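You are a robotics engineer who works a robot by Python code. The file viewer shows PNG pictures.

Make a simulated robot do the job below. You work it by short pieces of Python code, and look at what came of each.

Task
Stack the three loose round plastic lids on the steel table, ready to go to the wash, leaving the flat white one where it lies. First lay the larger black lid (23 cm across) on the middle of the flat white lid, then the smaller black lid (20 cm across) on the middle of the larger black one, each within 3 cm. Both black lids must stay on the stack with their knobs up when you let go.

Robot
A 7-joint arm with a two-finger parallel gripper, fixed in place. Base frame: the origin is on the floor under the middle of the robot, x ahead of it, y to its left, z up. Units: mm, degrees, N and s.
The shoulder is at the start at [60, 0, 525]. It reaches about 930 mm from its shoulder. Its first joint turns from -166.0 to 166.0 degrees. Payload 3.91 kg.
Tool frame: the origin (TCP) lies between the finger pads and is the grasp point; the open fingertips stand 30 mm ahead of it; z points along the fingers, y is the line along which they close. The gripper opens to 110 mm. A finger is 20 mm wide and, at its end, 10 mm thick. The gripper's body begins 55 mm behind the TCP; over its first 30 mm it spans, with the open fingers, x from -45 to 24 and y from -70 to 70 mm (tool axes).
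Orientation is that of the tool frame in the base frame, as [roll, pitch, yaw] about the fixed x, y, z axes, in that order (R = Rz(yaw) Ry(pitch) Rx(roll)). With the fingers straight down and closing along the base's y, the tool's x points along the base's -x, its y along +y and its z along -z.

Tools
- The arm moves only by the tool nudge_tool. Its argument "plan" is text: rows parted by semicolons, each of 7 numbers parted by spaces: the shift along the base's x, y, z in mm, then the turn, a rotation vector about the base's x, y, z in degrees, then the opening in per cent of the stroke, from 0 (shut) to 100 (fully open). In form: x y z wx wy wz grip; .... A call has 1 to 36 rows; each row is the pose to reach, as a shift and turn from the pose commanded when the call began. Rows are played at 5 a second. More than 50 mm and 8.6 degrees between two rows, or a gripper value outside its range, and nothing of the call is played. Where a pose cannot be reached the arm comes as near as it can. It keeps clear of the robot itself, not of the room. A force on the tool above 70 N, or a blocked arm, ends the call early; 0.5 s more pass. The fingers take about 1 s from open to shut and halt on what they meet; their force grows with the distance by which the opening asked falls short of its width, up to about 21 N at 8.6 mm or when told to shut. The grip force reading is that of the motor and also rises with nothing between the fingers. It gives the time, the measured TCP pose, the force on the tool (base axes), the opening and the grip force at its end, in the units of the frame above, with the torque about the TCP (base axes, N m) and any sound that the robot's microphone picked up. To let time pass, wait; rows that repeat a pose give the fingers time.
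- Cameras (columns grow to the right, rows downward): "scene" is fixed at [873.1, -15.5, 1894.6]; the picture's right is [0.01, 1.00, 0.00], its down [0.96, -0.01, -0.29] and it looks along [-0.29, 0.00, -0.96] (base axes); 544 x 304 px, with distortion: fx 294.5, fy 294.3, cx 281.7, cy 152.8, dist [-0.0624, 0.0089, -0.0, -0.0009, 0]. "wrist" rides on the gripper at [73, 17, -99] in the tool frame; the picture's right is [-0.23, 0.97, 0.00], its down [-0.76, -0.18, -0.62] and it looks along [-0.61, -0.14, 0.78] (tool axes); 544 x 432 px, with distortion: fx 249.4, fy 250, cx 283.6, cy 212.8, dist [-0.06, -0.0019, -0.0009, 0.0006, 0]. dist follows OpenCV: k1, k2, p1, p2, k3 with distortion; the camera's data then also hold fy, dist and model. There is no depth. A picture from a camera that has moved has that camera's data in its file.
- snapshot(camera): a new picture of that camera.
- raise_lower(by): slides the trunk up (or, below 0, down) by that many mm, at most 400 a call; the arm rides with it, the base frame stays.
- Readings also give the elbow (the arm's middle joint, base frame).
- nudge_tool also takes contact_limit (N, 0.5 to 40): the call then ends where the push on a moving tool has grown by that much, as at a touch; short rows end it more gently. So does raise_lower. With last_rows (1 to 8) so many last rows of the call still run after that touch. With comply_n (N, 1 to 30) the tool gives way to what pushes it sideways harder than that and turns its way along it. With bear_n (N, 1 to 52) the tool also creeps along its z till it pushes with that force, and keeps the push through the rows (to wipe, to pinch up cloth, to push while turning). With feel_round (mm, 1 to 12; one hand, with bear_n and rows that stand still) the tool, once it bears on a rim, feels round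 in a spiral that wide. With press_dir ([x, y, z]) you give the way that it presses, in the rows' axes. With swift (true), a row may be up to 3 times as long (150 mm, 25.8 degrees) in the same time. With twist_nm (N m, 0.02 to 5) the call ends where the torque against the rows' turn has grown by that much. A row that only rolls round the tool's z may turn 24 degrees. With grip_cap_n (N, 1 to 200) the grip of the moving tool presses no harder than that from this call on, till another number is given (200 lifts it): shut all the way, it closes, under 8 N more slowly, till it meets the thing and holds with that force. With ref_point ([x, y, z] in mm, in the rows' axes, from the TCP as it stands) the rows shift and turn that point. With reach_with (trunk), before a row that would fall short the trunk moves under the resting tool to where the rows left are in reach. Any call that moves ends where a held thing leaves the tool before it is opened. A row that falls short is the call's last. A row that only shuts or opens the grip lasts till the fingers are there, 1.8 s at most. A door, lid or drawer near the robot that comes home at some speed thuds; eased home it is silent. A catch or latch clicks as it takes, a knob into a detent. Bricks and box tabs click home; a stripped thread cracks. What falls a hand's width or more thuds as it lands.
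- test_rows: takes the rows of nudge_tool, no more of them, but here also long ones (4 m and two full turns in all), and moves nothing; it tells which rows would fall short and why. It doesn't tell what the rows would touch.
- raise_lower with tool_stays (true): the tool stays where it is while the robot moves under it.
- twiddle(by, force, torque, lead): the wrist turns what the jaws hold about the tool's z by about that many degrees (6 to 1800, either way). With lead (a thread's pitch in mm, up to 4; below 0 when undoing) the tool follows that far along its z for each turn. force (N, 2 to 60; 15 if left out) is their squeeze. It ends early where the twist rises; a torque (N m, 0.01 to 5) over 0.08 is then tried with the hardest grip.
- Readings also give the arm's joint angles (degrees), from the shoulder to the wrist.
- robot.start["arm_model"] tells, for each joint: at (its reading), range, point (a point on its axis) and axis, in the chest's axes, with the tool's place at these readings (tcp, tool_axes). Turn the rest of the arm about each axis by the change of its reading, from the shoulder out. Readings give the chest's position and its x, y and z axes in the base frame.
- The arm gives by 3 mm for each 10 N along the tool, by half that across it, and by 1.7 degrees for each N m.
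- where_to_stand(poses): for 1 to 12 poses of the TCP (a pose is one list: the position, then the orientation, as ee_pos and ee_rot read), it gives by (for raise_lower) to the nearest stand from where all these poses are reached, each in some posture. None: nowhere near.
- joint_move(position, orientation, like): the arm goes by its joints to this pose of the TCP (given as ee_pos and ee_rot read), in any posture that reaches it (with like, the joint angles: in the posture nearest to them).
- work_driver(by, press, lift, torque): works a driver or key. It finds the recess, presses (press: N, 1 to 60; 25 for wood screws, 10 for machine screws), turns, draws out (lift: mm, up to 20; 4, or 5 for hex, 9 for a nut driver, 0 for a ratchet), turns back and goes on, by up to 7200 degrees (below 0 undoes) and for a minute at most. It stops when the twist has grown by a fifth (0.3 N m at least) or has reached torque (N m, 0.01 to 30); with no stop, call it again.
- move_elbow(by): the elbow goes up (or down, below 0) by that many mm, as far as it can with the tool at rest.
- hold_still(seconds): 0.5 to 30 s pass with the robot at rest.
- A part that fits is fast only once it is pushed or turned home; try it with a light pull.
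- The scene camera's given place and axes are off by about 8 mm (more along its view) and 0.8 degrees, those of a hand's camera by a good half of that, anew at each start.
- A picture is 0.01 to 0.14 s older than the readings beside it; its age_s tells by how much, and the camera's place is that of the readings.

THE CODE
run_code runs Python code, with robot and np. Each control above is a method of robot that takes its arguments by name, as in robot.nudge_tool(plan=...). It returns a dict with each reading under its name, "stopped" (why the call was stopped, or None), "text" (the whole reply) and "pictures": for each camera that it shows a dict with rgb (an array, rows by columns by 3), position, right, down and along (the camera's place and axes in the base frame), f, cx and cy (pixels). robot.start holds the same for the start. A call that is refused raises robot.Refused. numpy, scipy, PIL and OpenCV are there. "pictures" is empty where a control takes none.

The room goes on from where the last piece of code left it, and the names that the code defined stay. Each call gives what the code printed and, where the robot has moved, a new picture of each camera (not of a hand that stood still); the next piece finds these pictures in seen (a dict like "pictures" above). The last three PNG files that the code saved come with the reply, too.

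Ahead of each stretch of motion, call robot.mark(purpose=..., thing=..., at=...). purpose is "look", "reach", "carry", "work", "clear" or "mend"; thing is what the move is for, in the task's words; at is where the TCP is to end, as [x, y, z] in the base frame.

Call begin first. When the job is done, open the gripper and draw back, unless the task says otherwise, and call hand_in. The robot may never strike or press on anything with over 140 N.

Request:
begin()

```text
The code runs in /workdir/runs/start0.
time_s: 0.0
ee_pos: [336.1, -32.9, 831.8]
ee_rot: [-179.9, 0.0, 180.0]
ft_force: [-0.3, 0.0, 0.8]
ft_torque: [0.04, 0.01, -0.01]
opening: 109.9
gripper_force: 0.1
joint angles: [-1.0, -12.2, -5.7, 85.0, -1.3, 107.1, -5.0]
elbow: [16.6, -5.7, 897.7]
trunk travel left (down, up): [-80.0, 110.0]
chest position: [0.5, 0.7, 524.6]
chest axes: [[1.0, 0.0, -0.0004], [0.0, 1.0, -0.0009], [0.0004, 0.0009, 1.0]]
at 0 s; pictures: scene, wrist
```

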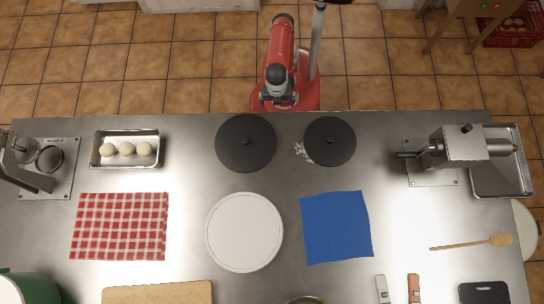

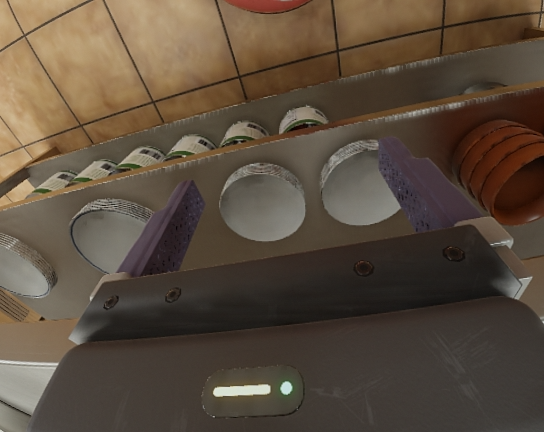

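```python
from PIL import Image
import cv2
s=robot.start
print(s.keys())
for k,p in s['pictures'].items():
    print(k,{a:b for a,b in p.items() if a!='rgb'})
print(s['arm_model'])
im=Image.fromarray(s['pictures']['scene']['rgb'])
im.resize((1632,912),Image.LANCZOS).save('a.png')
im.crop((180,70,400,290)).resize((1100,1100),Image.BICUBIC).save('b.png')
Image.fromarray(s['pictures']['wrist']['rgb']).resize((1088,864),Image.LANCZOS).save('c.png')
```

```text
dict_keys(['stopped', 'text', 'time_s', 'ee_pos', 'ee_rot', 'ft_force', 'ft_torque', 'opening', 'gripper_force', 'joint angles', 'elbow', 'trunk travel left (down, up)', 'chest position', 'chest axes', 'pictures', 'arm_model'])
scene {'position': array([ 873.1,  -15.5, 1894.6]), 'right': array([0.0057, 1.    , 0.    ]), 'down': array([ 0.958 , -0.0054, -0.2868]), 'along': array([-0.2868,  0.0016, -0.958 ]), 'f': 294.5, 'cx': 281.7, 'cy': 152.8, 'fy': 294.3, 'dist': array([-0.0624,  0.0089, -0.    , -0.0009,  0.    ]), 'model': 'radial', 'age_s': 0.07}
wrist {'position': array([263.7, -16.3, 931.5]), 'right': array([ 0.2273,  0.9739, -0.0017]), 'down': array([ 0.7622, -0.1768,  0.6228]), 'along': array([ 0.6061, -0.1428, -0.7824]), 'f': 249.4, 'cx': 283.6, 'cy': 212.8, 'fy': 250.0, 'dist': array([-0.06  , -0.0019, -0.0009,  0.0006,  0.    ]), 'model': 'radial', 'age_s': 0.094}
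{'at': [-1.02, -12.16, -5.71, 84.98, -1.34, 107.14, -4.99], 'range': [[-164.0, 164.0], [-84.0, 118.0], [-147.0, 147.0], [2.0, 147.0], [-164.0, 164.0], [-115.0, 115.0], [-172.0, 172.0]], 'point': [[59.9, -0.3, -167.3], [59.8, -0.5, 0.2], [36.1, -1.0, 110.0], [17.8, -5.4, 374.2], [111.9, -14.4, 443.1], [335.6, -33.8, 512.4], [335.6, -33.8, 442.4]], 'axis': [[0.0004, 0.0009, -1.0], [-0.0178, 0.9998, 0.0009], [-0.211, -0.0047, 0.9775], [0.0795, 0.9966, 0.0219], [0.952, -0.0825, 0.2947], [0.0864, 0.9963, -0.0004], [-0.0001, -0.0004, -1.0]], 'slides': [False, False, False, False, False, False, False], 'tcp': [335.6, -33.8, 307.4], 'tool_axes': [[-1.0, -0.0005, 0.0001], [-0.0005, 1.0, -0.0004], [-0.0001, -0.0004, -1.0]]}
at 0 s; pictures: a.png, b.png, c.png
```

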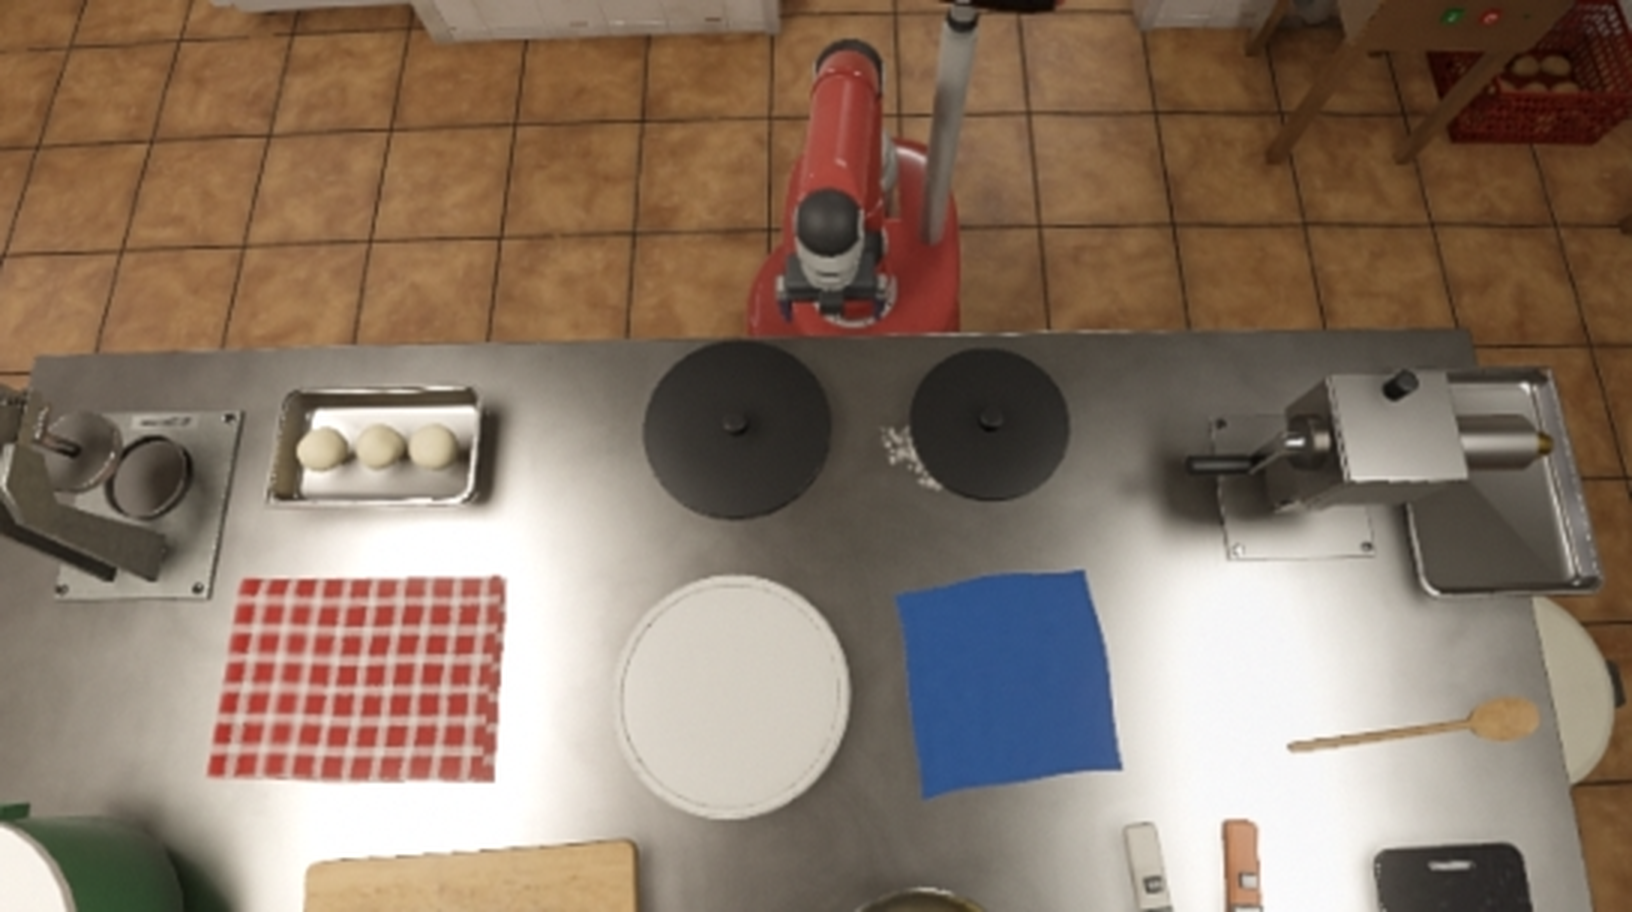

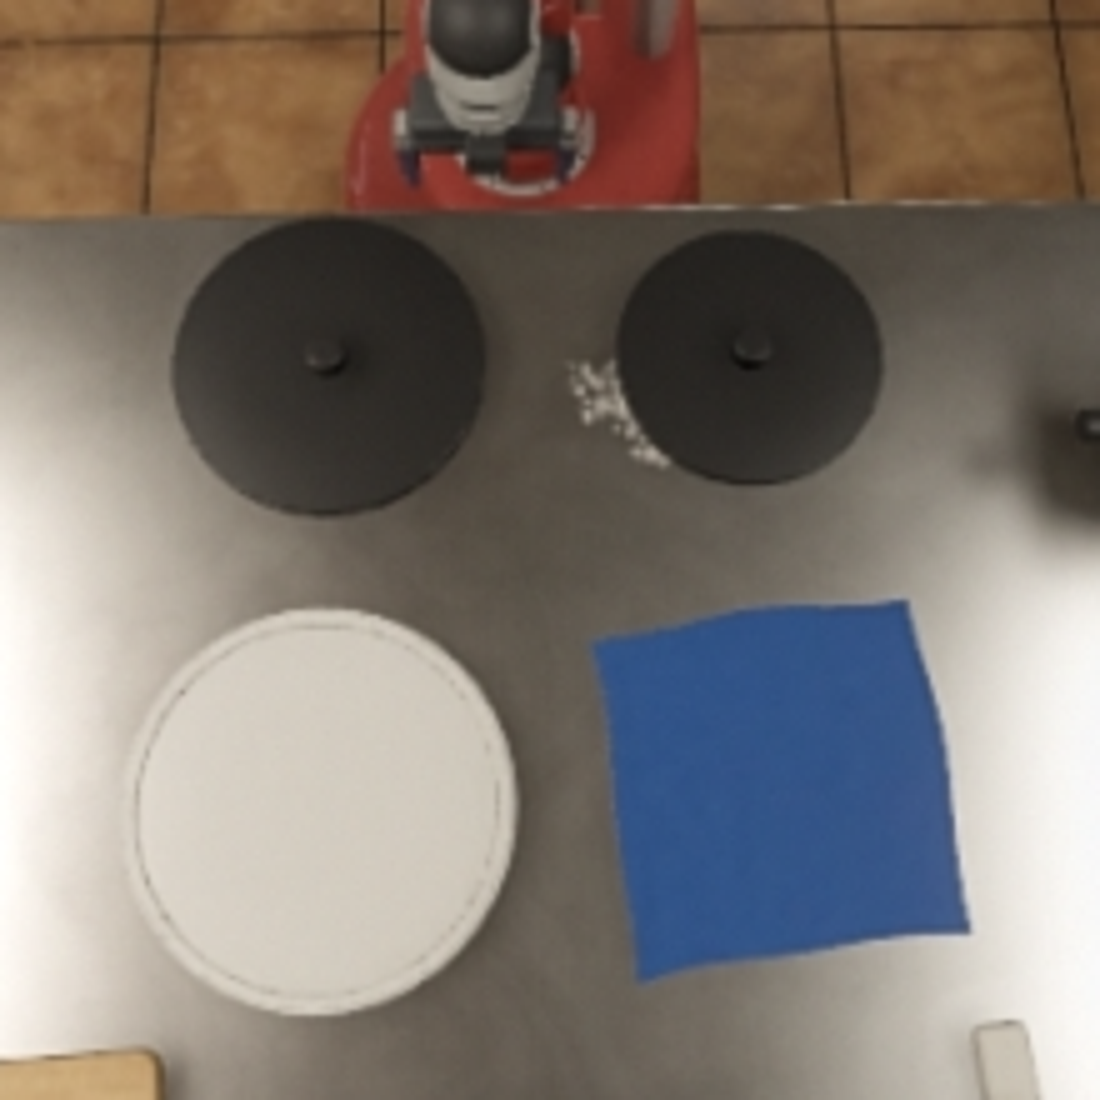

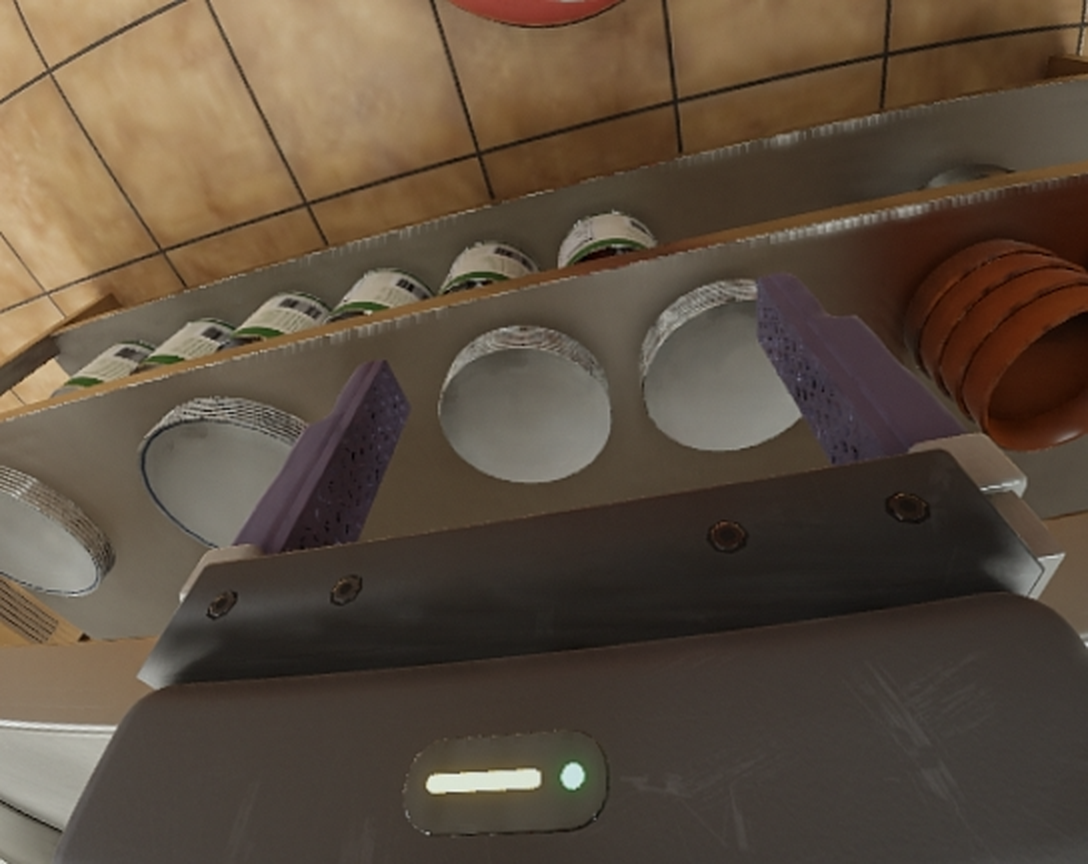

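```python
from scipy import ndimage, optimize
def rays(p,uv):
    uv=np.asarray(uv,float).reshape(-1,1,2)
    K=np.array([[p['f'],0,p['cx']],[0,p['fy'],p['cy']],[0,0,1]])
    n=cv2.undistortPointsIter(uv,K,np.array(p['dist'],float),None,None,(3,100,1e-9)).reshape(-1,2)
    return n[:,:1]*np.array(p['right'])+n[:,1:]*np.array(p['down'])+np.array(p['along'])
def onz(p,uv,z):
    d=rays(p,uv);o=np.array(p['position'])
    return o+d*((z-o[2])/d[:,2:])
def proj(p,X):
    X=np.asarray(X,float).reshape(-1,3)-np.array(p['position'])
    c=np.stack([X@np.array(p['right']),X@np.array(p['down']),X@np.array(p['along'])],1)
    K=np.array([[p['f'],0,p['cx']],[0,p['fy'],p['cy']],[0,0,1]])
    return cv2.projectPoints(c,np.zeros(3),np.zeros(3),K,np.array(p['dist'],float))[0].reshape(-1,2)
def avgpic(cam,n=8):
    ps=[robot.snapshot(camera=cam)['pictures'][cam] for i in range(n)]
    p=dict(ps[-1]);p['rgb']=np.mean([q['rgb'].astype(float) for q in ps],0)
    return p
S0=avgpic('scene')
def edge(p,c,r0,r1,sign,n=90):
    g=p['rgb'].mean(2);out=[]
    for a in np.linspace(0,2*np.pi,n,endpoint=False):
        r=np.arange(r0,r1,0.1)
        v=ndimage.map_coordinates(g,[c[1]+r*np.sin(a),c[0]+r*np.cos(a)],order=3)
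        d=np.gradient(ndimage.gaussian_filter1d(v,4))*sign
        i=np.argmax(d);out.append([c[0]+r[i]*np.cos(a),c[1]+r[i]*np.sin(a)])
    return np.array(out)
def fitc(P):
    f=lambda q:np.hypot(P[:,0]-q[0],P[:,1]-q[1])-q[2]
    r=optimize.least_squares(f,[*P[:,:2].mean(0),100],loss='soft_l1')
    return r.x,np.median(abs(f(r.x)))
eL=edge(S0,(245.4,143),26,35,1);eS=edge(S0,(329.5,141),22,30,1);eW=edge(S0,(244,231.8),37,44,-1)
for z in (780,800,820,840,860,880,900):
    print(z,[ (np.round(fitc(onz(S0,e,z))[0],1),round(fitc(onz(S0,e,z))[1],2)) for e in (eL,eS,eW)])
    print('   edge',onz(S0,[(150,115.5),(290,111.5),(400,110.5)],z).round())
def crop(p,box,k,name,gain=1,pts=None,gamma=1):
    a=np.clip(255*(np.asarray(p['rgb'],float)/255*gain)**gamma,0,255).astype(np.uint8)
    im=np.array(Image.fromarray(a).crop(box).resize(((box[2]-box[0])*k,(box[3]-box[1])*k),Image.BICUBIC))
    if pts is not None:
        for u,v in pts: cv2.circle(im,(int((u+.5-box[0])*k),int((v+.5-box[1])*k)),2,(0,255,0),-1)
    Image.fromarray(im).save(name)
crop(S0,(205,100,365,180),10,'a.png',gain=2)
crop(S0,(190,100,370,280),6,'b.png',pts=np.vstack([eL,eS,eW]))
```

```text
780 [(array([ 493.4, -158.6,  126.5]), np.float64(0.6)), (array([489. , 177.8, 108.2]), np.float64(0.55)), (array([ 837.6, -157. ,  145.7]), np.float64(0.28))]
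   edge [[ 374. -560.  780.]
 [ 361.   22.  780.]
 [ 357.  482.  780.]]
800 [(array([ 500.2, -156. ,  124.3]), np.float64(0.58)), (array([495.9, 174.3, 106.3]), np.float64(0.54)), (array([ 838.2, -154.5,  143.1]), np.float64(0.28))]
   edge [[ 383. -551.  800.]
 [ 371.   21.  800.]
 [ 367.  473.  800.]]
820 [(array([ 507. , -153.5,  122. ]), np.float64(0.57)), (array([502.8, 170.8, 104.3]), np.float64(0.53)), (array([ 838.9, -151.9,  140.5]), np.float64(0.27))]
   edge [[ 392. -541.  820.]
 [ 380.   20.  820.]
 [ 376.  464.  820.]]
840 [(array([ 513.8, -150.9,  119.7]), np.float64(0.56)), (array([509.7, 167.4, 102.4]), np.float64(0.52)), (array([ 839.5, -149.4,  137.9]), np.float64(0.26))]
   edge [[ 401. -531.  840.]
 [ 389.   20.  840.]
 [ 385.  455.  840.]]
860 [(array([ 520.6, -148.3,  117.5]), np.float64(0.55)), (array([516.6, 163.9, 100.5]), np.float64(0.51)), (array([ 840.1, -146.8,  135.3]), np.float64(0.26))]
   edge [[ 410. -521.  860.]
 [ 398.   19.  860.]
 [ 395.  446.  860.]]
880 [(array([ 527.5, -145.8,  115.2]), np.float64(0.54)), (array([523.4, 160.4,  98.5]), np.float64(0.5)), (array([ 840.8, -144.3,  132.7]), np.float64(0.25))]
   edge [[ 419. -512.  880.]
 [ 407.   18.  880.]
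 [ 404.  438.  880.]]
900 [(array([ 534.3, -143.2,  112.9]), np.float64(0.53)), (array([530.3, 157. ,  96.6]), np.float64(0.49)), (array([ 841.4, -141.8,  130.1]), np.float64(0.25))]
   edge [[ 428. -502.  900.]
 [ 417.   18.  900.]
 [ 413.  429.  900.]]
at 0 s; pictures: a.png, b.png
```

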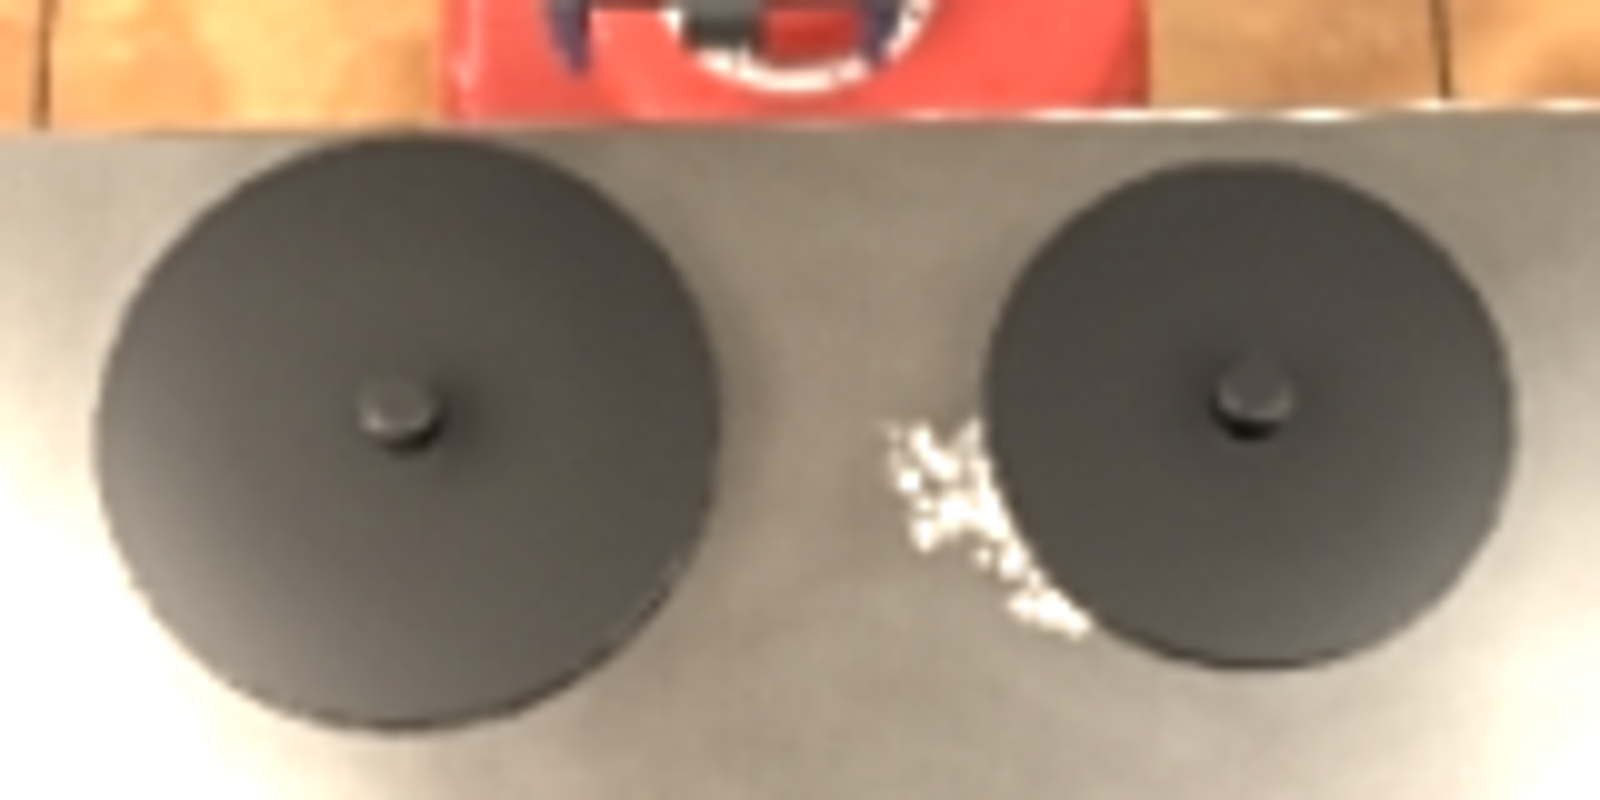

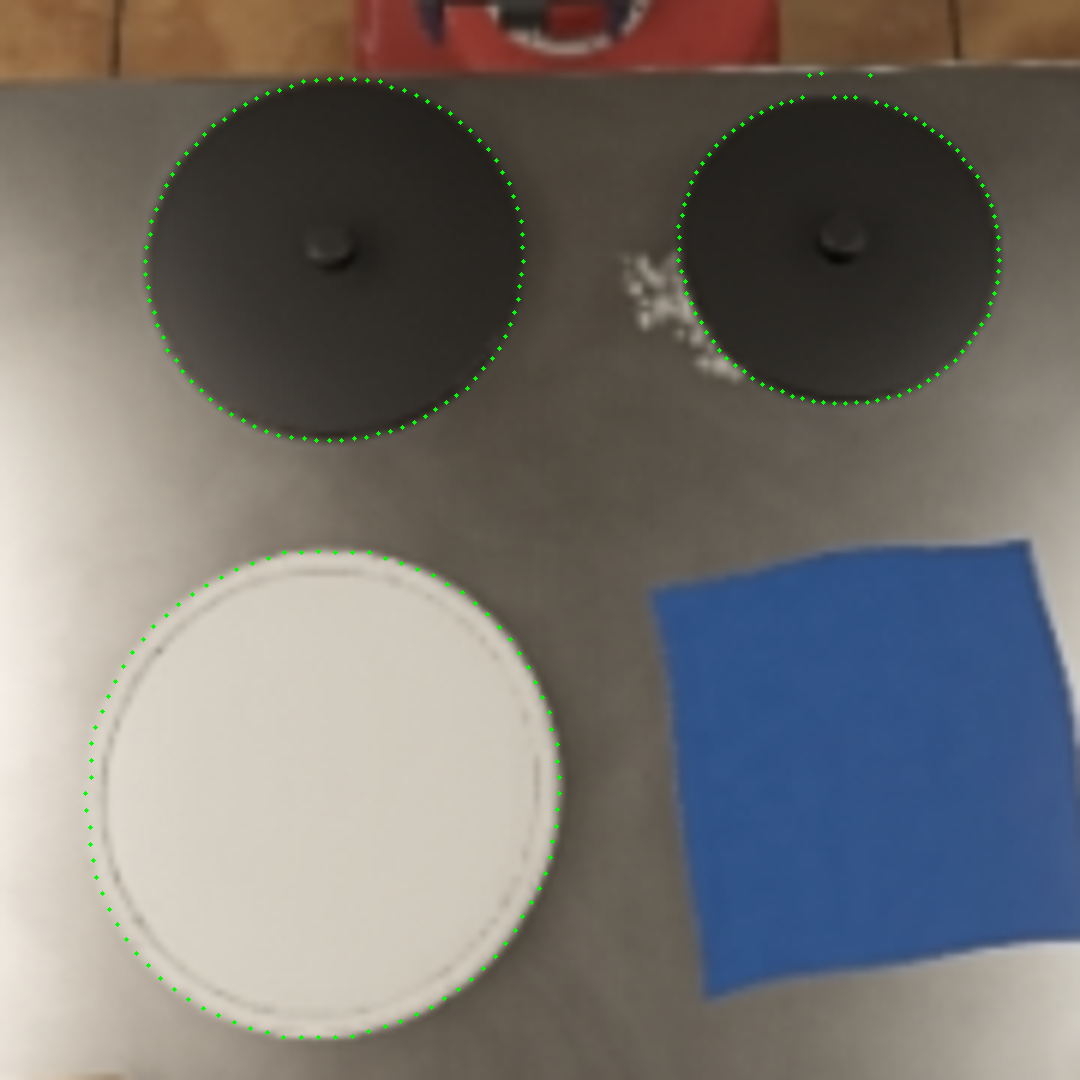

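```python
from scipy.spatial.transform import Rotation as Rot
W0=avgpic('wrist')
crop(W0,(0,290,130,432),7,'a.png',gain=1.3)
def Rtool(t,az,roll=180):
    # tilt t from straight down toward azimuth az; roll 180 = camera on top
    R0=np.array([[-1,0,0],[0,1,0],[0,0,-1.]])
    return Rot.from_euler('z',az,degrees=True)*Rot.from_euler('y',-t,degrees=True)*Rot.from_matrix(R0)*Rot.from_euler('z',roll,degrees=True)
tcp=np.array(s['ee_pos'])
pts=proj(S0,[tcp+[0,55,-30],tcp+[0,-55,-30],tcp+[0,0,205],s['elbow'],tcp+[45,0,55],tcp+[45,0,85],tcp+[24,70,55],tcp+[24,-70,55]])
print(pts)
crop(S0,(240,0,340,120),9,'b.png',pts=pts,gain=1.3)
for t in (0,45,55,60,65,70):
    for roll,az in ((0,-10),(180,0),(180,-20)):
        e=Rtool(t,az,roll).as_euler('xyz',degrees=True)
        r=robot.where_to_stand(poses=[[825,-146,910,*map(float,e)]])
        print(t,roll,az,r['text'])
```

```text
[[290.14628357 103.57851752]
 [263.21904208 103.7175262 ]
 [275.53314777  72.24380728]
 [282.83917758  23.32460061]
 [276.32447288 104.42151921]
 [276.18164758 100.79971753]
 [294.80887445  99.30794002]
 [257.83334194  99.4990113 ]]
0 0 -10 by: None
0 180 0 by: None
0 180 -20 by: None
45 0 -10 by: None
45 180 0 by: None
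45 180 -20 by: None
55 0 -10 by: None
55 180 0 by: None
55 180 -20 by: None
60 0 -10 by: None
60 180 0 by: None
60 180 -20 by: None
65 0 -10 by: None
65 180 0 by: None
65 180 -20 by: None
70 0 -10 by: 100.0
70 180 0 by: None
70 180 -20 by: None
at 0 s; pictures: scene, wrist, a.png, b.png
```

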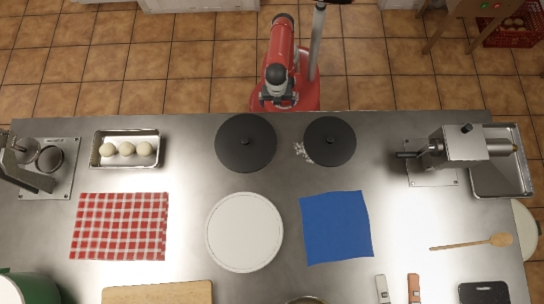

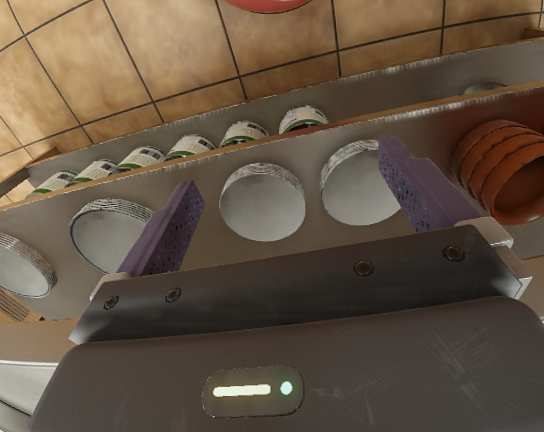

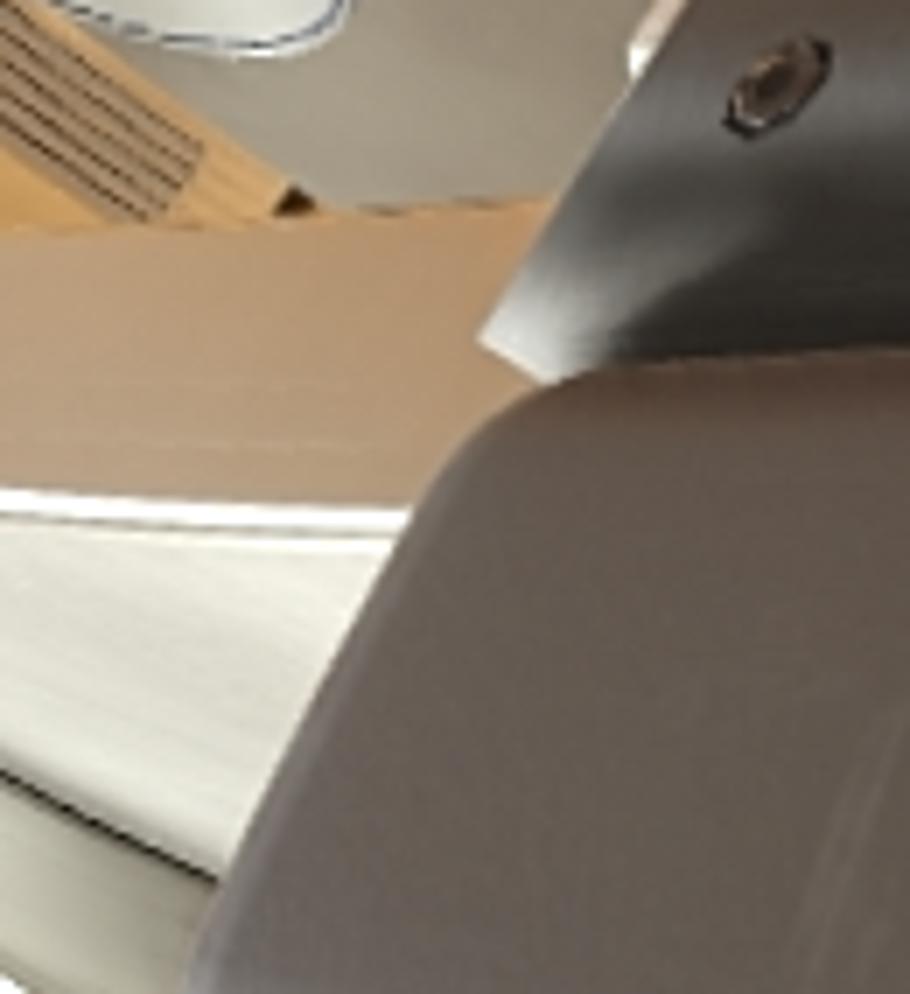

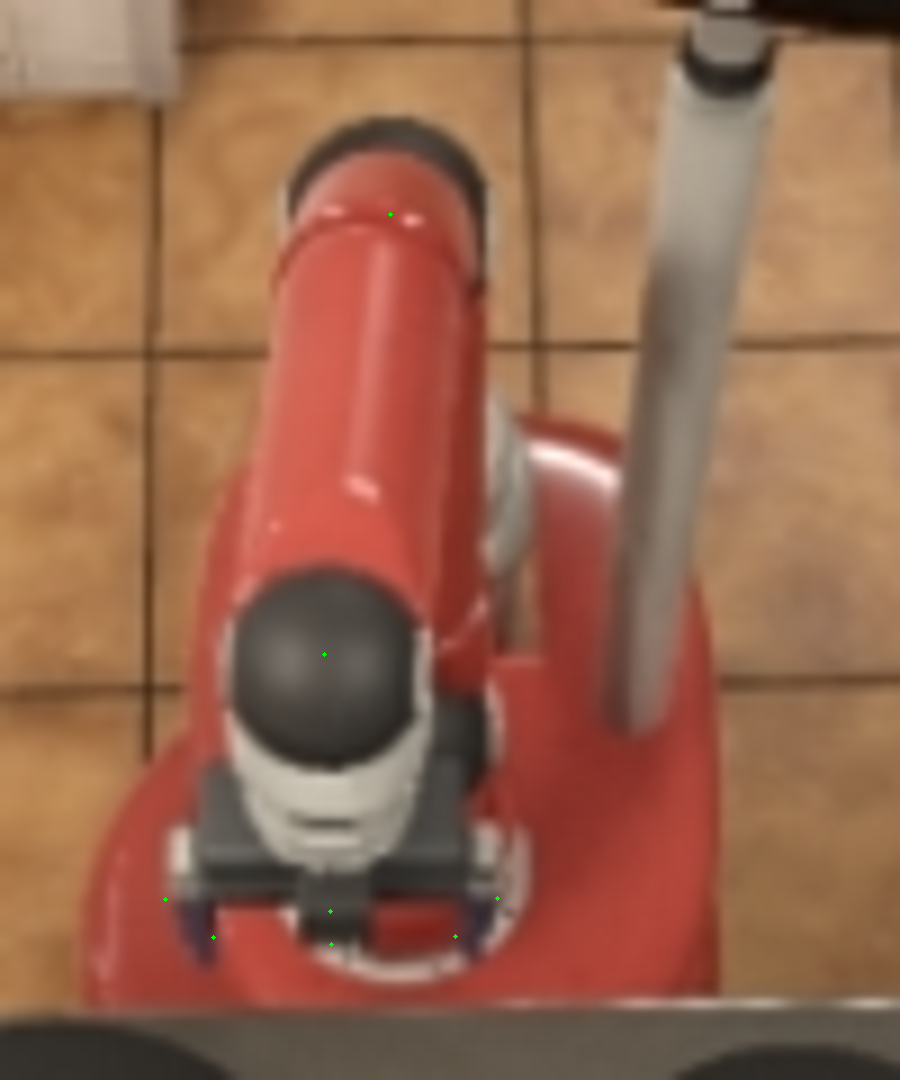

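```python
ew=np.array([(10,490),(200,500),(400,510)])/7+[0,290]-.5
ew2=np.array([(10,515),(200,527),(390,538)])/7+[0,290]-.5
g=S0['rgb']
for u in (60,100,140,170,200,270,300,330): print(u,np.round(g[108:122,u,0]-g[108:122,u,2]).astype(int))
es=[(100,116.3),(140,115.2),(200,113.3),(270,111.8)]
for z in (820,840,850,860,870,880):
    print(z,onz(W0,ew,z)[:,:2].round().tolist(),onz(W0,ew2,z)[:,:2].round().tolist(),onz(S0,es,z)[:,:2].round().tolist())
cur=Rot.from_euler('xyz',s['ee_rot'],degrees=True)
def row(p,R,gp,p0,R0):
    return ' '.join('%.2f'%v for v in [*(np.array(p)-p0),*(R*R0.inv()).as_rotvec(degrees=True),gp])
for t in (55,60,65,70):
    for roll,az in ((0,-10),(180,0),(180,-20)):
        r=robot.test_rows(plan=row([825,-146,910],Rtool(t,az,roll),100,tcp,cur))
        print(t,roll,az,r['text'])
```

```text
60 [80 79 78 78 78 78 77 71 57 39 26 22 20 20]
100 [79 79 80 80 80 78 69 52 34 24 22 22 22 22]
140 [73 73 74 75 74 68 53 35 24 21 21 21 21 21]
170 [76 76 75 74 70 57 38 25 22 21 21 21 21 21]
200 [78 78 78 74 64 47 30 22 19 20 20 20 20 20]
270 [95 94 86 68 41 24 18 17 17 17 16 16 15 15]
300 [89 87 74 53 32 20 18 18 18 18 18 17 17 17]
330 [55 52 42 28 18 15 14 12 10  7  5  5  5  5]
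820 [[528.0, -513.0], [527.0, -446.0], [530.0, -390.0]] [[542.0, -533.0], [541.0, -463.0], [544.0, -408.0]] [[393.0, -749.0], [390.0, -582.0], [385.0, -339.0], [381.0, -59.0]]
840 [[481.0, -424.0], [480.0, -369.0], [482.0, -323.0]] [[492.0, -441.0], [491.0, -383.0], [493.0, -337.0]] [[402.0, -735.0], [399.0, -572.0], [394.0, -333.0], [390.0, -58.0]]
850 [[457.0, -380.0], [456.0, -330.0], [458.0, -290.0]] [[467.0, -394.0], [466.0, -343.0], [468.0, -302.0]] [[406.0, -728.0], [404.0, -566.0], [399.0, -330.0], [394.0, -58.0]]
860 [[433.0, -335.0], [433.0, -292.0], [435.0, -256.0]] [[442.0, -348.0], [441.0, -303.0], [443.0, -267.0]] [[411.0, -722.0], [408.0, -561.0], [403.0, -327.0], [399.0, -58.0]]
870 [[410.0, -291.0], [409.0, -253.0], [411.0, -223.0]] [[417.0, -301.0], [417.0, -263.0], [418.0, -232.0]] [[415.0, -715.0], [413.0, -556.0], [408.0, -324.0], [404.0, -57.0]]
880 [[386.0, -246.0], [386.0, -215.0], [387.0, -189.0]] [[392.0, -255.0], [392.0, -223.0], [393.0, -197.0]] [[419.0, -708.0], [417.0, -551.0], [412.0, -321.0], [408.0, -57.0]]
55 0 -10 would fall short: row 1 (row 1: the arm is stretched; short by 150.0 mm and 16.0 degrees; no clear posture reaches the last pose from here; with reach_with the robot looks for a place from which the rows are in reach)
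55 180 0 would fall short: row 1 (row 1: the arm is stretched; short by 90.0 mm and 32.0 degrees; no clear posture reaches the last pose from here; with reach_with the robot looks for a place from which the rows are in reach)
55 180 -20 would fall short: row 1 (row 1: the arm is stretched; short by 144.0 mm and 46.0 degrees; no clear posture reaches the last pose from here; with reach_with the robot looks for a place from which the rows are in reach)
60 0 -10 would fall short: row 1 (row 1: the arm is stretched; short by 115.0 mm and 14.0 degrees; the last pose is in reach with the trunk moved by 100.0 mm; with reach_with the robot looks for a place from which the rows are in reach)
60 180 0 would fall short: row 1 (row 1: the arm is stretched; short by 64.0 mm and 22.0 degrees; the last pose is in reach with the trunk moved by 100.0 mm; with reach_with the robot looks for a place from which the rows are in reach)
60 180 -20 would fall short: row 1 (row 1: the arm is stretched; short by 105.0 mm and 34.0 degrees; the last pose is in reach with the trunk moved by 100.0 mm; with reach_with the robot looks for a place from which the rows are in reach)
65 0 -10 would fall short: row 1 (row 1: the arm is stretched; short by 79.0 mm and 10.0 degrees; the last pose is in reach with the trunk moved by 100.0 mm; with reach_with the robot looks for a place from which the rows are in reach)
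65 180 0 would fall short: row 1 (row 1: joint 7 at its end (1 is at the shoulder); short by 42.0 mm and 15.0 degrees; the last pose is in reach with the trunk moved by 100.0 mm; with reach_with the robot looks for a place from which the rows are in reach)
65 180 -20 would fall short: row 1 (row 1: the arm is stretched; short by 65.0 mm and 21.0 degrees; the last pose is in reach with the trunk moved by 100.0 mm; with reach_with the robot looks for a place from which the rows are in reach)
70 0 -10 would fall short: row 1 (row 1: the arm is stretched; short by 42.0 mm and 6.0 degrees; the last pose is in reach with the trunk moved by 50.0 mm; with reach_with the robot looks for a place from which the rows are in reach)
70 180 0 would fall short: row 1 (row 1: joint 7 at its end (1 is at the shoulder); short by 27.0 mm and 10.0 degrees; the last pose is in reach with the trunk moved by 50.0 mm; with reach_with the robot looks for a place from which the rows are in reach)
70 180 -20 would fall short: row 1 (row 1: the arm is stretched; short by 35.0 mm and 11.0 degrees; the last pose is in reach with the trunk moved by 50.0 mm; with reach_with the robot looks for a place from which the rows are in reach)
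at 0 s; pictures: scene, wrist
```

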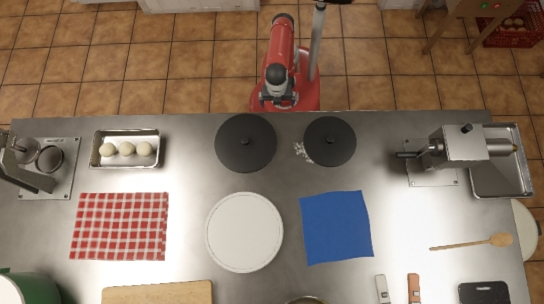

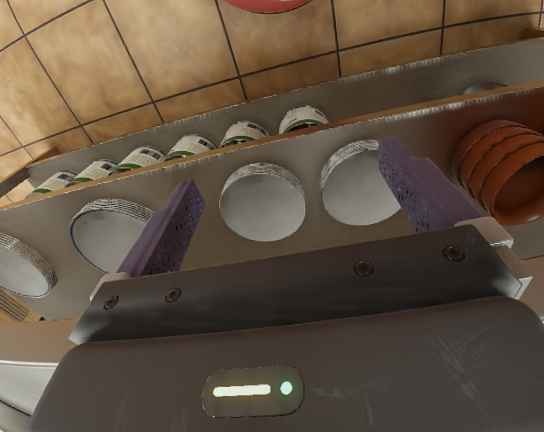

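```python
robot.mark(purpose="reach",thing="larger black lid",at=[510,-140,908])
r=robot.raise_lower(by=110)
print(r['text'])
last=r
```

```text
time_s: 1.9
ee_pos: [337.1, -32.0, 941.9]
ee_rot: [-179.8, -0.1, 180.0]
ft_force: [-0.7, -0.3, 0.0]
ft_torque: [-0.02, -0.02, -0.02]
opening: 109.9
gripper_force: 0.0
joint angles: [-1.0, -12.2, -5.7, 85.2, -1.4, 107.0, -5.0]
elbow: [17.5, -4.4, 1007.8]
trunk travel left (down, up): [-190.0, 0.0]
chest position: [0.6, 0.4, 635.5]
chest axes: [[1.0, 0.0, -0.0004], [0.0, 1.0, -0.001], [0.0004, 0.001, 1.0]]
at 2 s; pictures: scene, wrist
```

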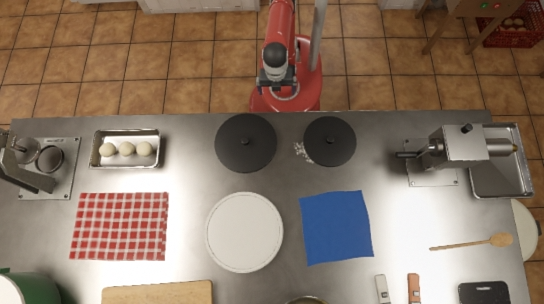

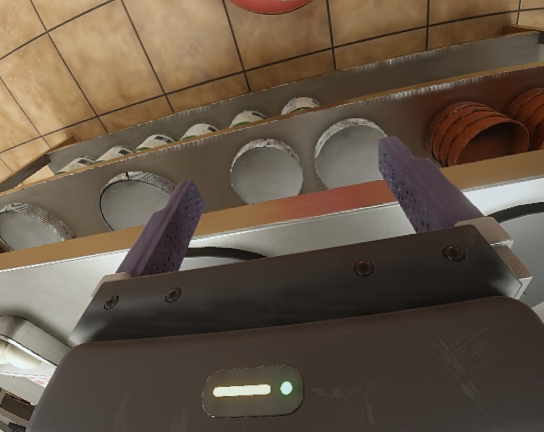

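```python
W1=avgpic('wrist')
crop(W1,(0,160,544,432),3,'a.png',gain=1.2)
am=s['arm_model']
A=np.array(am['axis']);A/=np.linalg.norm(A,axis=1)[:,None];PT=np.array(am['point']);Q0=np.array(am['at']);RG=np.array(am['range'])
def fk(q,chest=np.array([0.6,0.4,635.5])):
    R=np.eye(3);t=chest.copy();ax=[];pt=[]
    for i in range(7):
        ax.append(R@A[i]);pt.append(R@PT[i]+t)
        Ri=Rot.from_rotvec(A[i]*np.radians(q[i]-Q0[i])).as_matrix()
        t=t+R@(PT[i]-Ri@PT[i]);R=R@Ri
    return R@np.array(am['tcp'])+t,Rot.from_matrix(R@np.array(am['tool_axes']).T),np.array(ax),np.array(pt)
def ik(q,p,R):
    q=np.array(q,float)
    for it in range(60):
        P,RR,ax,pt=fk(q)
        e=np.r_[(p-P)/300,(R*RR.inv()).as_rotvec()]
        J=np.vstack([np.cross(ax,P-pt).T/300,ax.T])
        dq=J.T@np.linalg.solve(J@J.T+1e-4*np.eye(6),e)
        q=np.clip(q+np.clip(np.degrees(dq),-3,3),RG[:,0],RG[:,1])
    return q,np.linalg.norm(e)*300
def sim(q,wps,n=20):
    for a,b in zip(wps[:-1],wps[1:]):
        a=np.array(a,float);b=np.array(b,float);me=0
        for u in np.linspace(0,1,n+1)[1:]:
            w=a+(b-a)*u;q,e=ik(q,w[:3],Rtool(*w[3:6]));me=max(me,e)
        print(b,q.round(),round(me,1),'elbow',fk(q)[3][3].round())
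    return q
p0=np.array(last['ee_pos']);R0=Rot.from_euler('xyz',last['ee_rot'],degrees=True)
for sg,(a1,a2,a3) in ((1,(-8,0,28)),(-1,(-26,-21,10))):
    T=68
    wps=[[*p0,0,0,0],[410,-85,975,T/2,a1/2,90*sg],[480,-138,975,T,a1,180*sg],[510,-142,905,T,a1,180*sg],[520,-142,960,T,a1,180*sg],[822,-142,945,T,a2,180*sg],[822,-142,915,T,a2,180*sg],[740,-120,990,T,a2,180*sg],[490,145,970,72,a3,180*sg],[506,153,905,72,a3,180*sg],[520,140,990,72,a3,180*sg],[822,-142,975,72,a2,180*sg],[822,-142,950,72,a2,180*sg]]
    sim(last['joint angles'],wps)
    print(robot.test_rows(plan=';'.join(row(w[:3],Rtool(*w[3:6]),100,p0,R0) for w in wps[1:]))['text'])
```

```text
[410. -85. 975.  34.  -4.  90.] [ 19. -17.   1.  89.   9.  74.  76.] 0.0 elbow [  -7.   24. 1005.]
[ 480. -138.  975.   68.   -8.  180.] [ 33. -19.   5. 107.  40.  31. 138.] 0.0 elbow [ -12.   50. 1002.]
[ 510. -142.  905.   68.   -8.  180.] [ 24. -15.   0. 116.  51.  19. 125.] 0.0 elbow [   4.   24. 1007.]
[ 520. -142.  960.   68.   -8.  180.] [ 31. -14.   7. 105.  39.  26. 138.] 0.0 elbow [  18.   31. 1008.]
[ 822. -142.  945.   68.    0.  180.] [ 17.  38.   7.  39.  14.  37. 160.] 0.0 elbow [312. -71. 907.]
[ 822. -142.  915.   68.    0.  180.] [ 18.  36.   9.  48.  15.  30. 157.] 0.0 elbow [300. -72. 917.]
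[ 740. -120.  990.   68.    0.  180.] [ 19.  21.   9.  59.  16.  34. 159.] 0.0 elbow [223. -51. 971.]
[490. 145. 970.  72.  28. 180.] [ 18. -20.  20. 110.  62.  32. 121.] 0.0 elbow [-28.  41. 999.]
[506. 153. 905.  72.  28. 180.] [ 10. -17.  18. 118.  77.  22. 102.] 0.0 elbow [ -10.   24. 1005.]
[520. 140. 990.  72.  28. 180.] [ 19. -15.  22. 103.  57.  32. 124.] 0.0 elbow [   4.   34. 1006.]
[ 822. -142.  975.   72.    0.  180.] [ 15.  39.   3.  35.  20.  37. 158.] 0.0 elbow [315. -67. 905.]
[ 822. -142.  950.   72.    0.  180.] [ 16.  36.   5.  44.  21.  31. 155.] 0.0 elbow [302. -67. 917.]
would fall short: row 8, 11 (row 8: joint 1 at its end (1 is at the shoulder); short by 279.0 mm and 257.0 degrees; another posture of the arm reaches the last pose; with reach_with the robot looks for a place from which the rows are in reach)
[410. -85. 975.  34. -13. -90.] [-16. -18. -18.  90. -12.  74. -81.] 0.0 elbow [ -18.  -35. 1002.]
[ 480. -138.  975.   68.  -26. -180.] [ -20.  -22.  -21.  107.  -52.   35. -131.] 0.0 elbow [-34. -49. 997.]
[ 510. -142.  905.   68.  -26. -180.] [ -13.  -16.  -19.  116.  -63.   24. -117.] 0.0 elbow [  -6.  -28. 1005.]
[ 520. -142.  960.   68.  -26. -180.] [ -19.  -15.  -23.  105.  -51.   31. -130.] 0.0 elbow [   4.  -36. 1006.]
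[ 822. -142.  945.   68.  -21. -180.] [   1.   39.  -17.   39.   -4.   36. -165.] 0.0 elbow [322. -14. 906.]
[ 822. -142.  915.   68.  -21. -180.] [  -1.   36.  -19.   48.   -5.   30. -163.] 0.0 elbow [312.  -7. 916.]
[ 740. -120.  990.   68.  -21. -180.] [  -7.   22.  -21.   59.   -9.   33. -162.] 0.0 elbow [234.   8. 969.]
[ 490.  145.  970.   72.   10. -180.] [ -28.  -19.   -2.  110.  -43.   23. -135.] 0.0 elbow [ -13.  -40. 1003.]
[ 506.  153.  905.   72.   10. -180.] [ -12.  -16.   10.  118.  -59.   12. -116.] 0.0 elbow [  -7.   -8. 1006.]
[ 520.  140.  990.   72.   10. -180.] [ -31.  -15.   -7.  103.  -37.   24. -143.] 0.0 elbow [  13.  -34. 1008.]
[ 822. -142.  975.   72.  -21. -180.] [  -1.   40.  -23.   35.    2.   36. -167.] 0.0 elbow [326. -11. 902.]
[ 822. -142.  950.   72.  -21. -180.] [  -3.   37.  -25.   44.    1.   29. -166.] 0.0 elbow [315.  -2. 913.]
would fall short: row 8, 11 (row 8: the arm is stretched; short by 303.0 mm and 278.0 degrees; another posture of the arm reaches the last pose; with reach_with the robot looks for a place from which the rows are in reach)
at 2 s; pictures: scene, wrist, a.png
```

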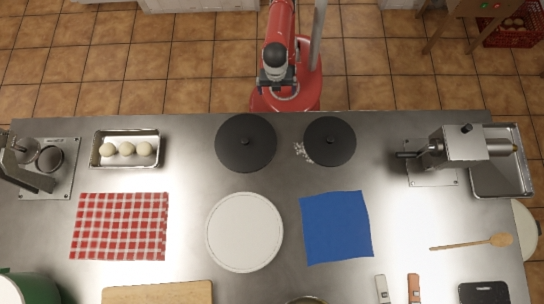

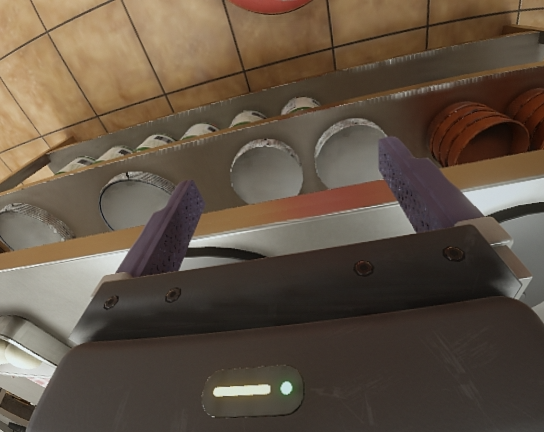

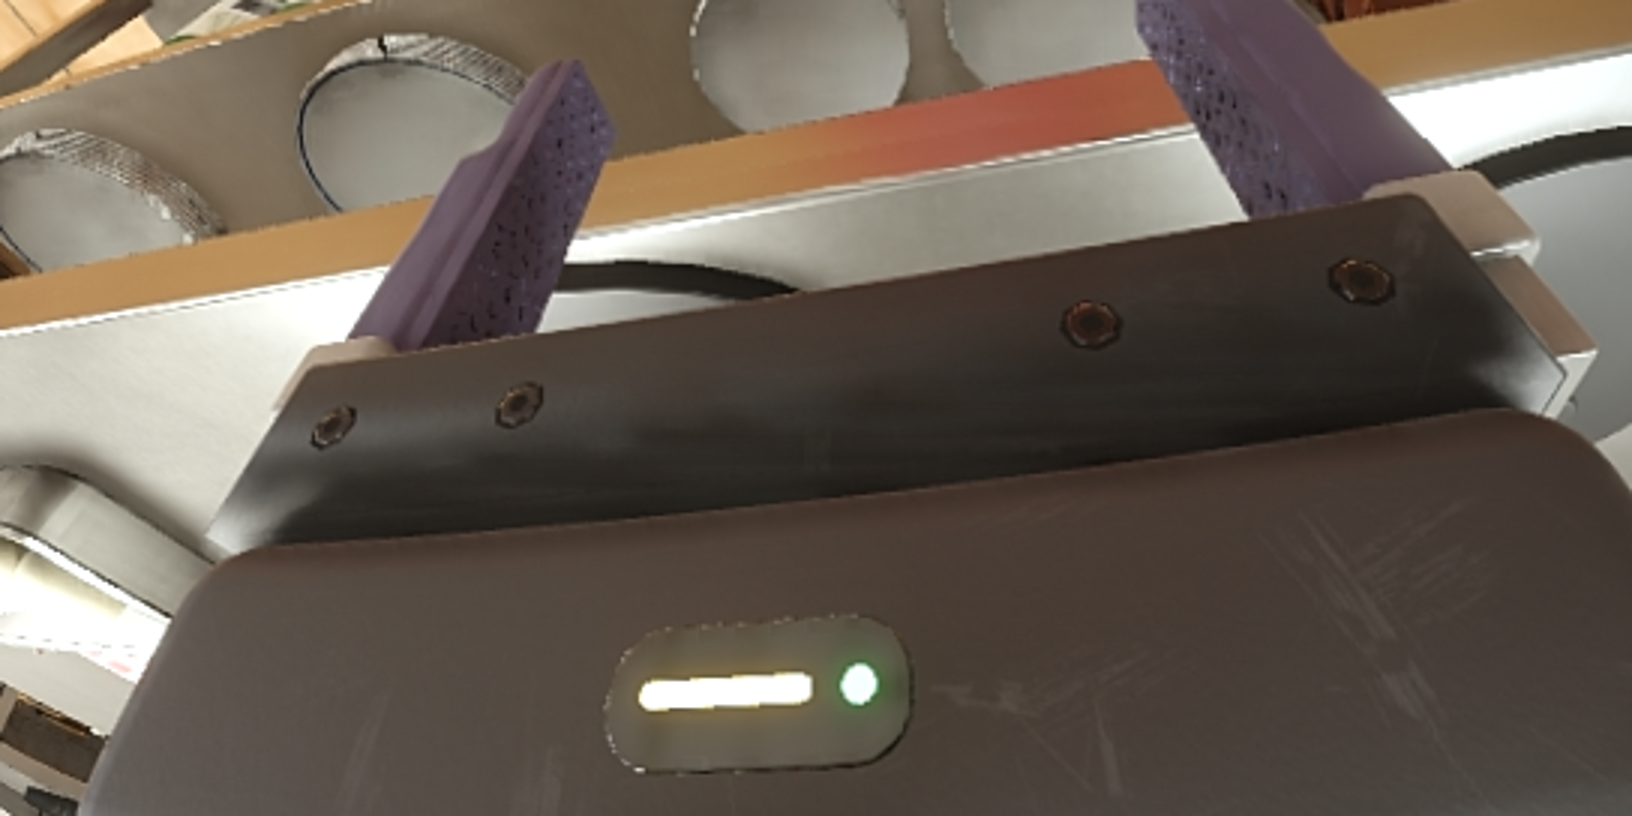

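```python
ew1=np.array([(10,328),(200,297),(380,267),(700,211),(1000,156),(1180,124),(1420,84),(1620,48)])/3+[0,160]-.5
for z in (860,865,870,875,880):
    print(z,onz(W0,ew,z)[:,:2].round().tolist(),onz(W1,ew1,z)[:,:2].round().tolist())
def rows(ws,p0,R0):
    out=[];prev=np.zeros(3);pp=np.zeros(3);ms=mr=0
    for w in ws:
        v=(Rtool(*w[3:6])*R0.inv()).as_rotvec(degrees=True);n=np.linalg.norm(v)
        if n>1e-6:
            v2=v*(n-360)/n
            if np.linalg.norm(v2-prev)<np.linalg.norm(v-prev): v=v2
        d=np.array(w[:3])-p0
        ms=max(ms,np.linalg.norm(d-pp));mr=max(mr,np.linalg.norm(v-prev))
        prev=v;pp=d
        out.append(' '.join('%.2f'%x for x in [*d,*v,w[6] if len(w)>6 else 100]))
    print('rows',len(out),'max step',round(ms,1),round(mr,1),'last turn',round(np.linalg.norm(prev),1))
    return ';'.join(out)
sg=1;a1,a2,a3=-8,-2,25;T=68
wps=[[*p0,0,0,0],[410,-85,975,T/2,a1/2,90*sg],[480,-138,975,T,a1,180*sg],[510,-142,905,T,a1,180*sg],[520,-142,960,T,a1,180*sg],[822,-142,945,T,a2,180*sg],[822,-142,915,T,a2,180*sg],[740,-120,990,T,a2,180*sg],[490,145,970,72,a3,180*sg],[506,153,905,72,a3,180*sg],[520,140,990,72,a3,180*sg],[822,-142,975,72,a2,180*sg],[822,-142,950,72,a2,180*sg]]
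sim(last['joint angles'],wps)
print(robot.test_rows(plan=rows(wps[1:],p0,R0))['text'])
def ease(n,a=0.2):
    u=(np.arange(n)+.5)/n
    v=np.minimum(1,np.minimum(u,1-u)/a);v=np.sin(v*np.pi/2)
    return np.cumsum(v)/v.sum()
ws=[]
for u in ease(30,0.17):
    p=p0+(np.array([470,-138,965])-p0)*u+np.array([0,0,30])*np.sin(np.pi*u)
    ws.append([*p,T*u,a1*u,180*u,100-40*u])
plan1=rows(ws,p0,R0)
print(robot.test_rows(plan=plan1)['text'])
```

```text
860 [[433.0, -335.0], [433.0, -292.0], [435.0, -256.0]] [[411.0, -424.0], [412.0, -309.0], [412.0, -224.0], [412.0, -101.0], [411.0, -3.0], [411.0, 51.0], [412.0, 121.0], [412.0, 181.0]]
865 [[421.0, -313.0], [421.0, -273.0], [423.0, -239.0]] [[407.0, -413.0], [407.0, -301.0], [408.0, -218.0], [408.0, -98.0], [407.0, -3.0], [407.0, 49.0], [408.0, 117.0], [408.0, 176.0]]
870 [[410.0, -291.0], [409.0, -253.0], [411.0, -223.0]] [[403.0, -401.0], [403.0, -292.0], [404.0, -212.0], [403.0, -96.0], [403.0, -4.0], [403.0, 47.0], [404.0, 114.0], [404.0, 170.0]]
875 [[398.0, -268.0], [397.0, -234.0], [399.0, -206.0]] [[399.0, -390.0], [399.0, -284.0], [399.0, -206.0], [399.0, -93.0], [398.0, -4.0], [398.0, 45.0], [400.0, 110.0], [400.0, 165.0]]
880 [[386.0, -246.0], [386.0, -215.0], [387.0, -189.0]] [[395.0, -379.0], [395.0, -276.0], [395.0, -200.0], [395.0, -91.0], [394.0, -4.0], [394.0, 44.0], [395.0, 106.0], [396.0, 159.0]]
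[410. -85. 975.  34.  -4.  90.] [ 19. -17.   1.  89.   9.  74.  76.] 0.0 elbow [  -7.   24. 1005.]
[ 480. -138.  975.   68.   -8.  180.] [ 33. -19.   5. 107.  40.  31. 138.] 0.0 elbow [ -12.   50. 1002.]
[ 510. -142.  905.   68.   -8.  180.] [ 24. -15.   0. 116.  51.  19. 125.] 0.0 elbow [   4.   24. 1007.]
[ 520. -142.  960.   68.   -8.  180.] [ 31. -14.   7. 105.  39.  26. 138.] 0.0 elbow [  18.   31. 1008.]
[ 822. -142.  945.   68.   -2.  180.] [ 16.  38.   7.  40.  10.  36. 164.] 0.0 elbow [310. -68. 909.]
[ 822. -142.  915.   68.   -2.  180.] [ 17.  35.   9.  49.  11.  29. 162.] 0.0 elbow [299. -69. 919.]
[ 740. -120.  990.   68.   -2.  180.] [ 19.  21.   9.  60.  12.  33. 164.] 0.0 elbow [222. -49. 972.]
[490. 145. 970.  72.  25. 180.] [ 15. -21.  20. 110.  56.  27. 127.] 0.0 elbow [-32.  37. 999.]
[506. 153. 905.  72.  25. 180.] [  4. -17.  15. 119.  72.  17. 108.] 0.0 elbow [ -12.   14. 1005.]
[520. 140. 990.  72.  25. 180.] [ 17. -16.  21. 103.  52.  29. 131.] 0.0 elbow [  -0.   32. 1006.]
[ 822. -142.  975.   72.   -2.  180.] [ 14.  38.   2.  36.  16.  36. 162.] 0.0 elbow [313. -63. 907.]
[ 822. -142.  950.   72.   -2.  180.] [ 15.  35.   4.  45.  18.  29. 159.] 0.0 elbow [301. -63. 919.]
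rows 12 max step 413.5 103.0 last turn 181.7
every row is in reach
rows 30 max step 7.7 8.5 last turn 186.7
every row is in reach
at 2 s; pictures: scene, wrist
```

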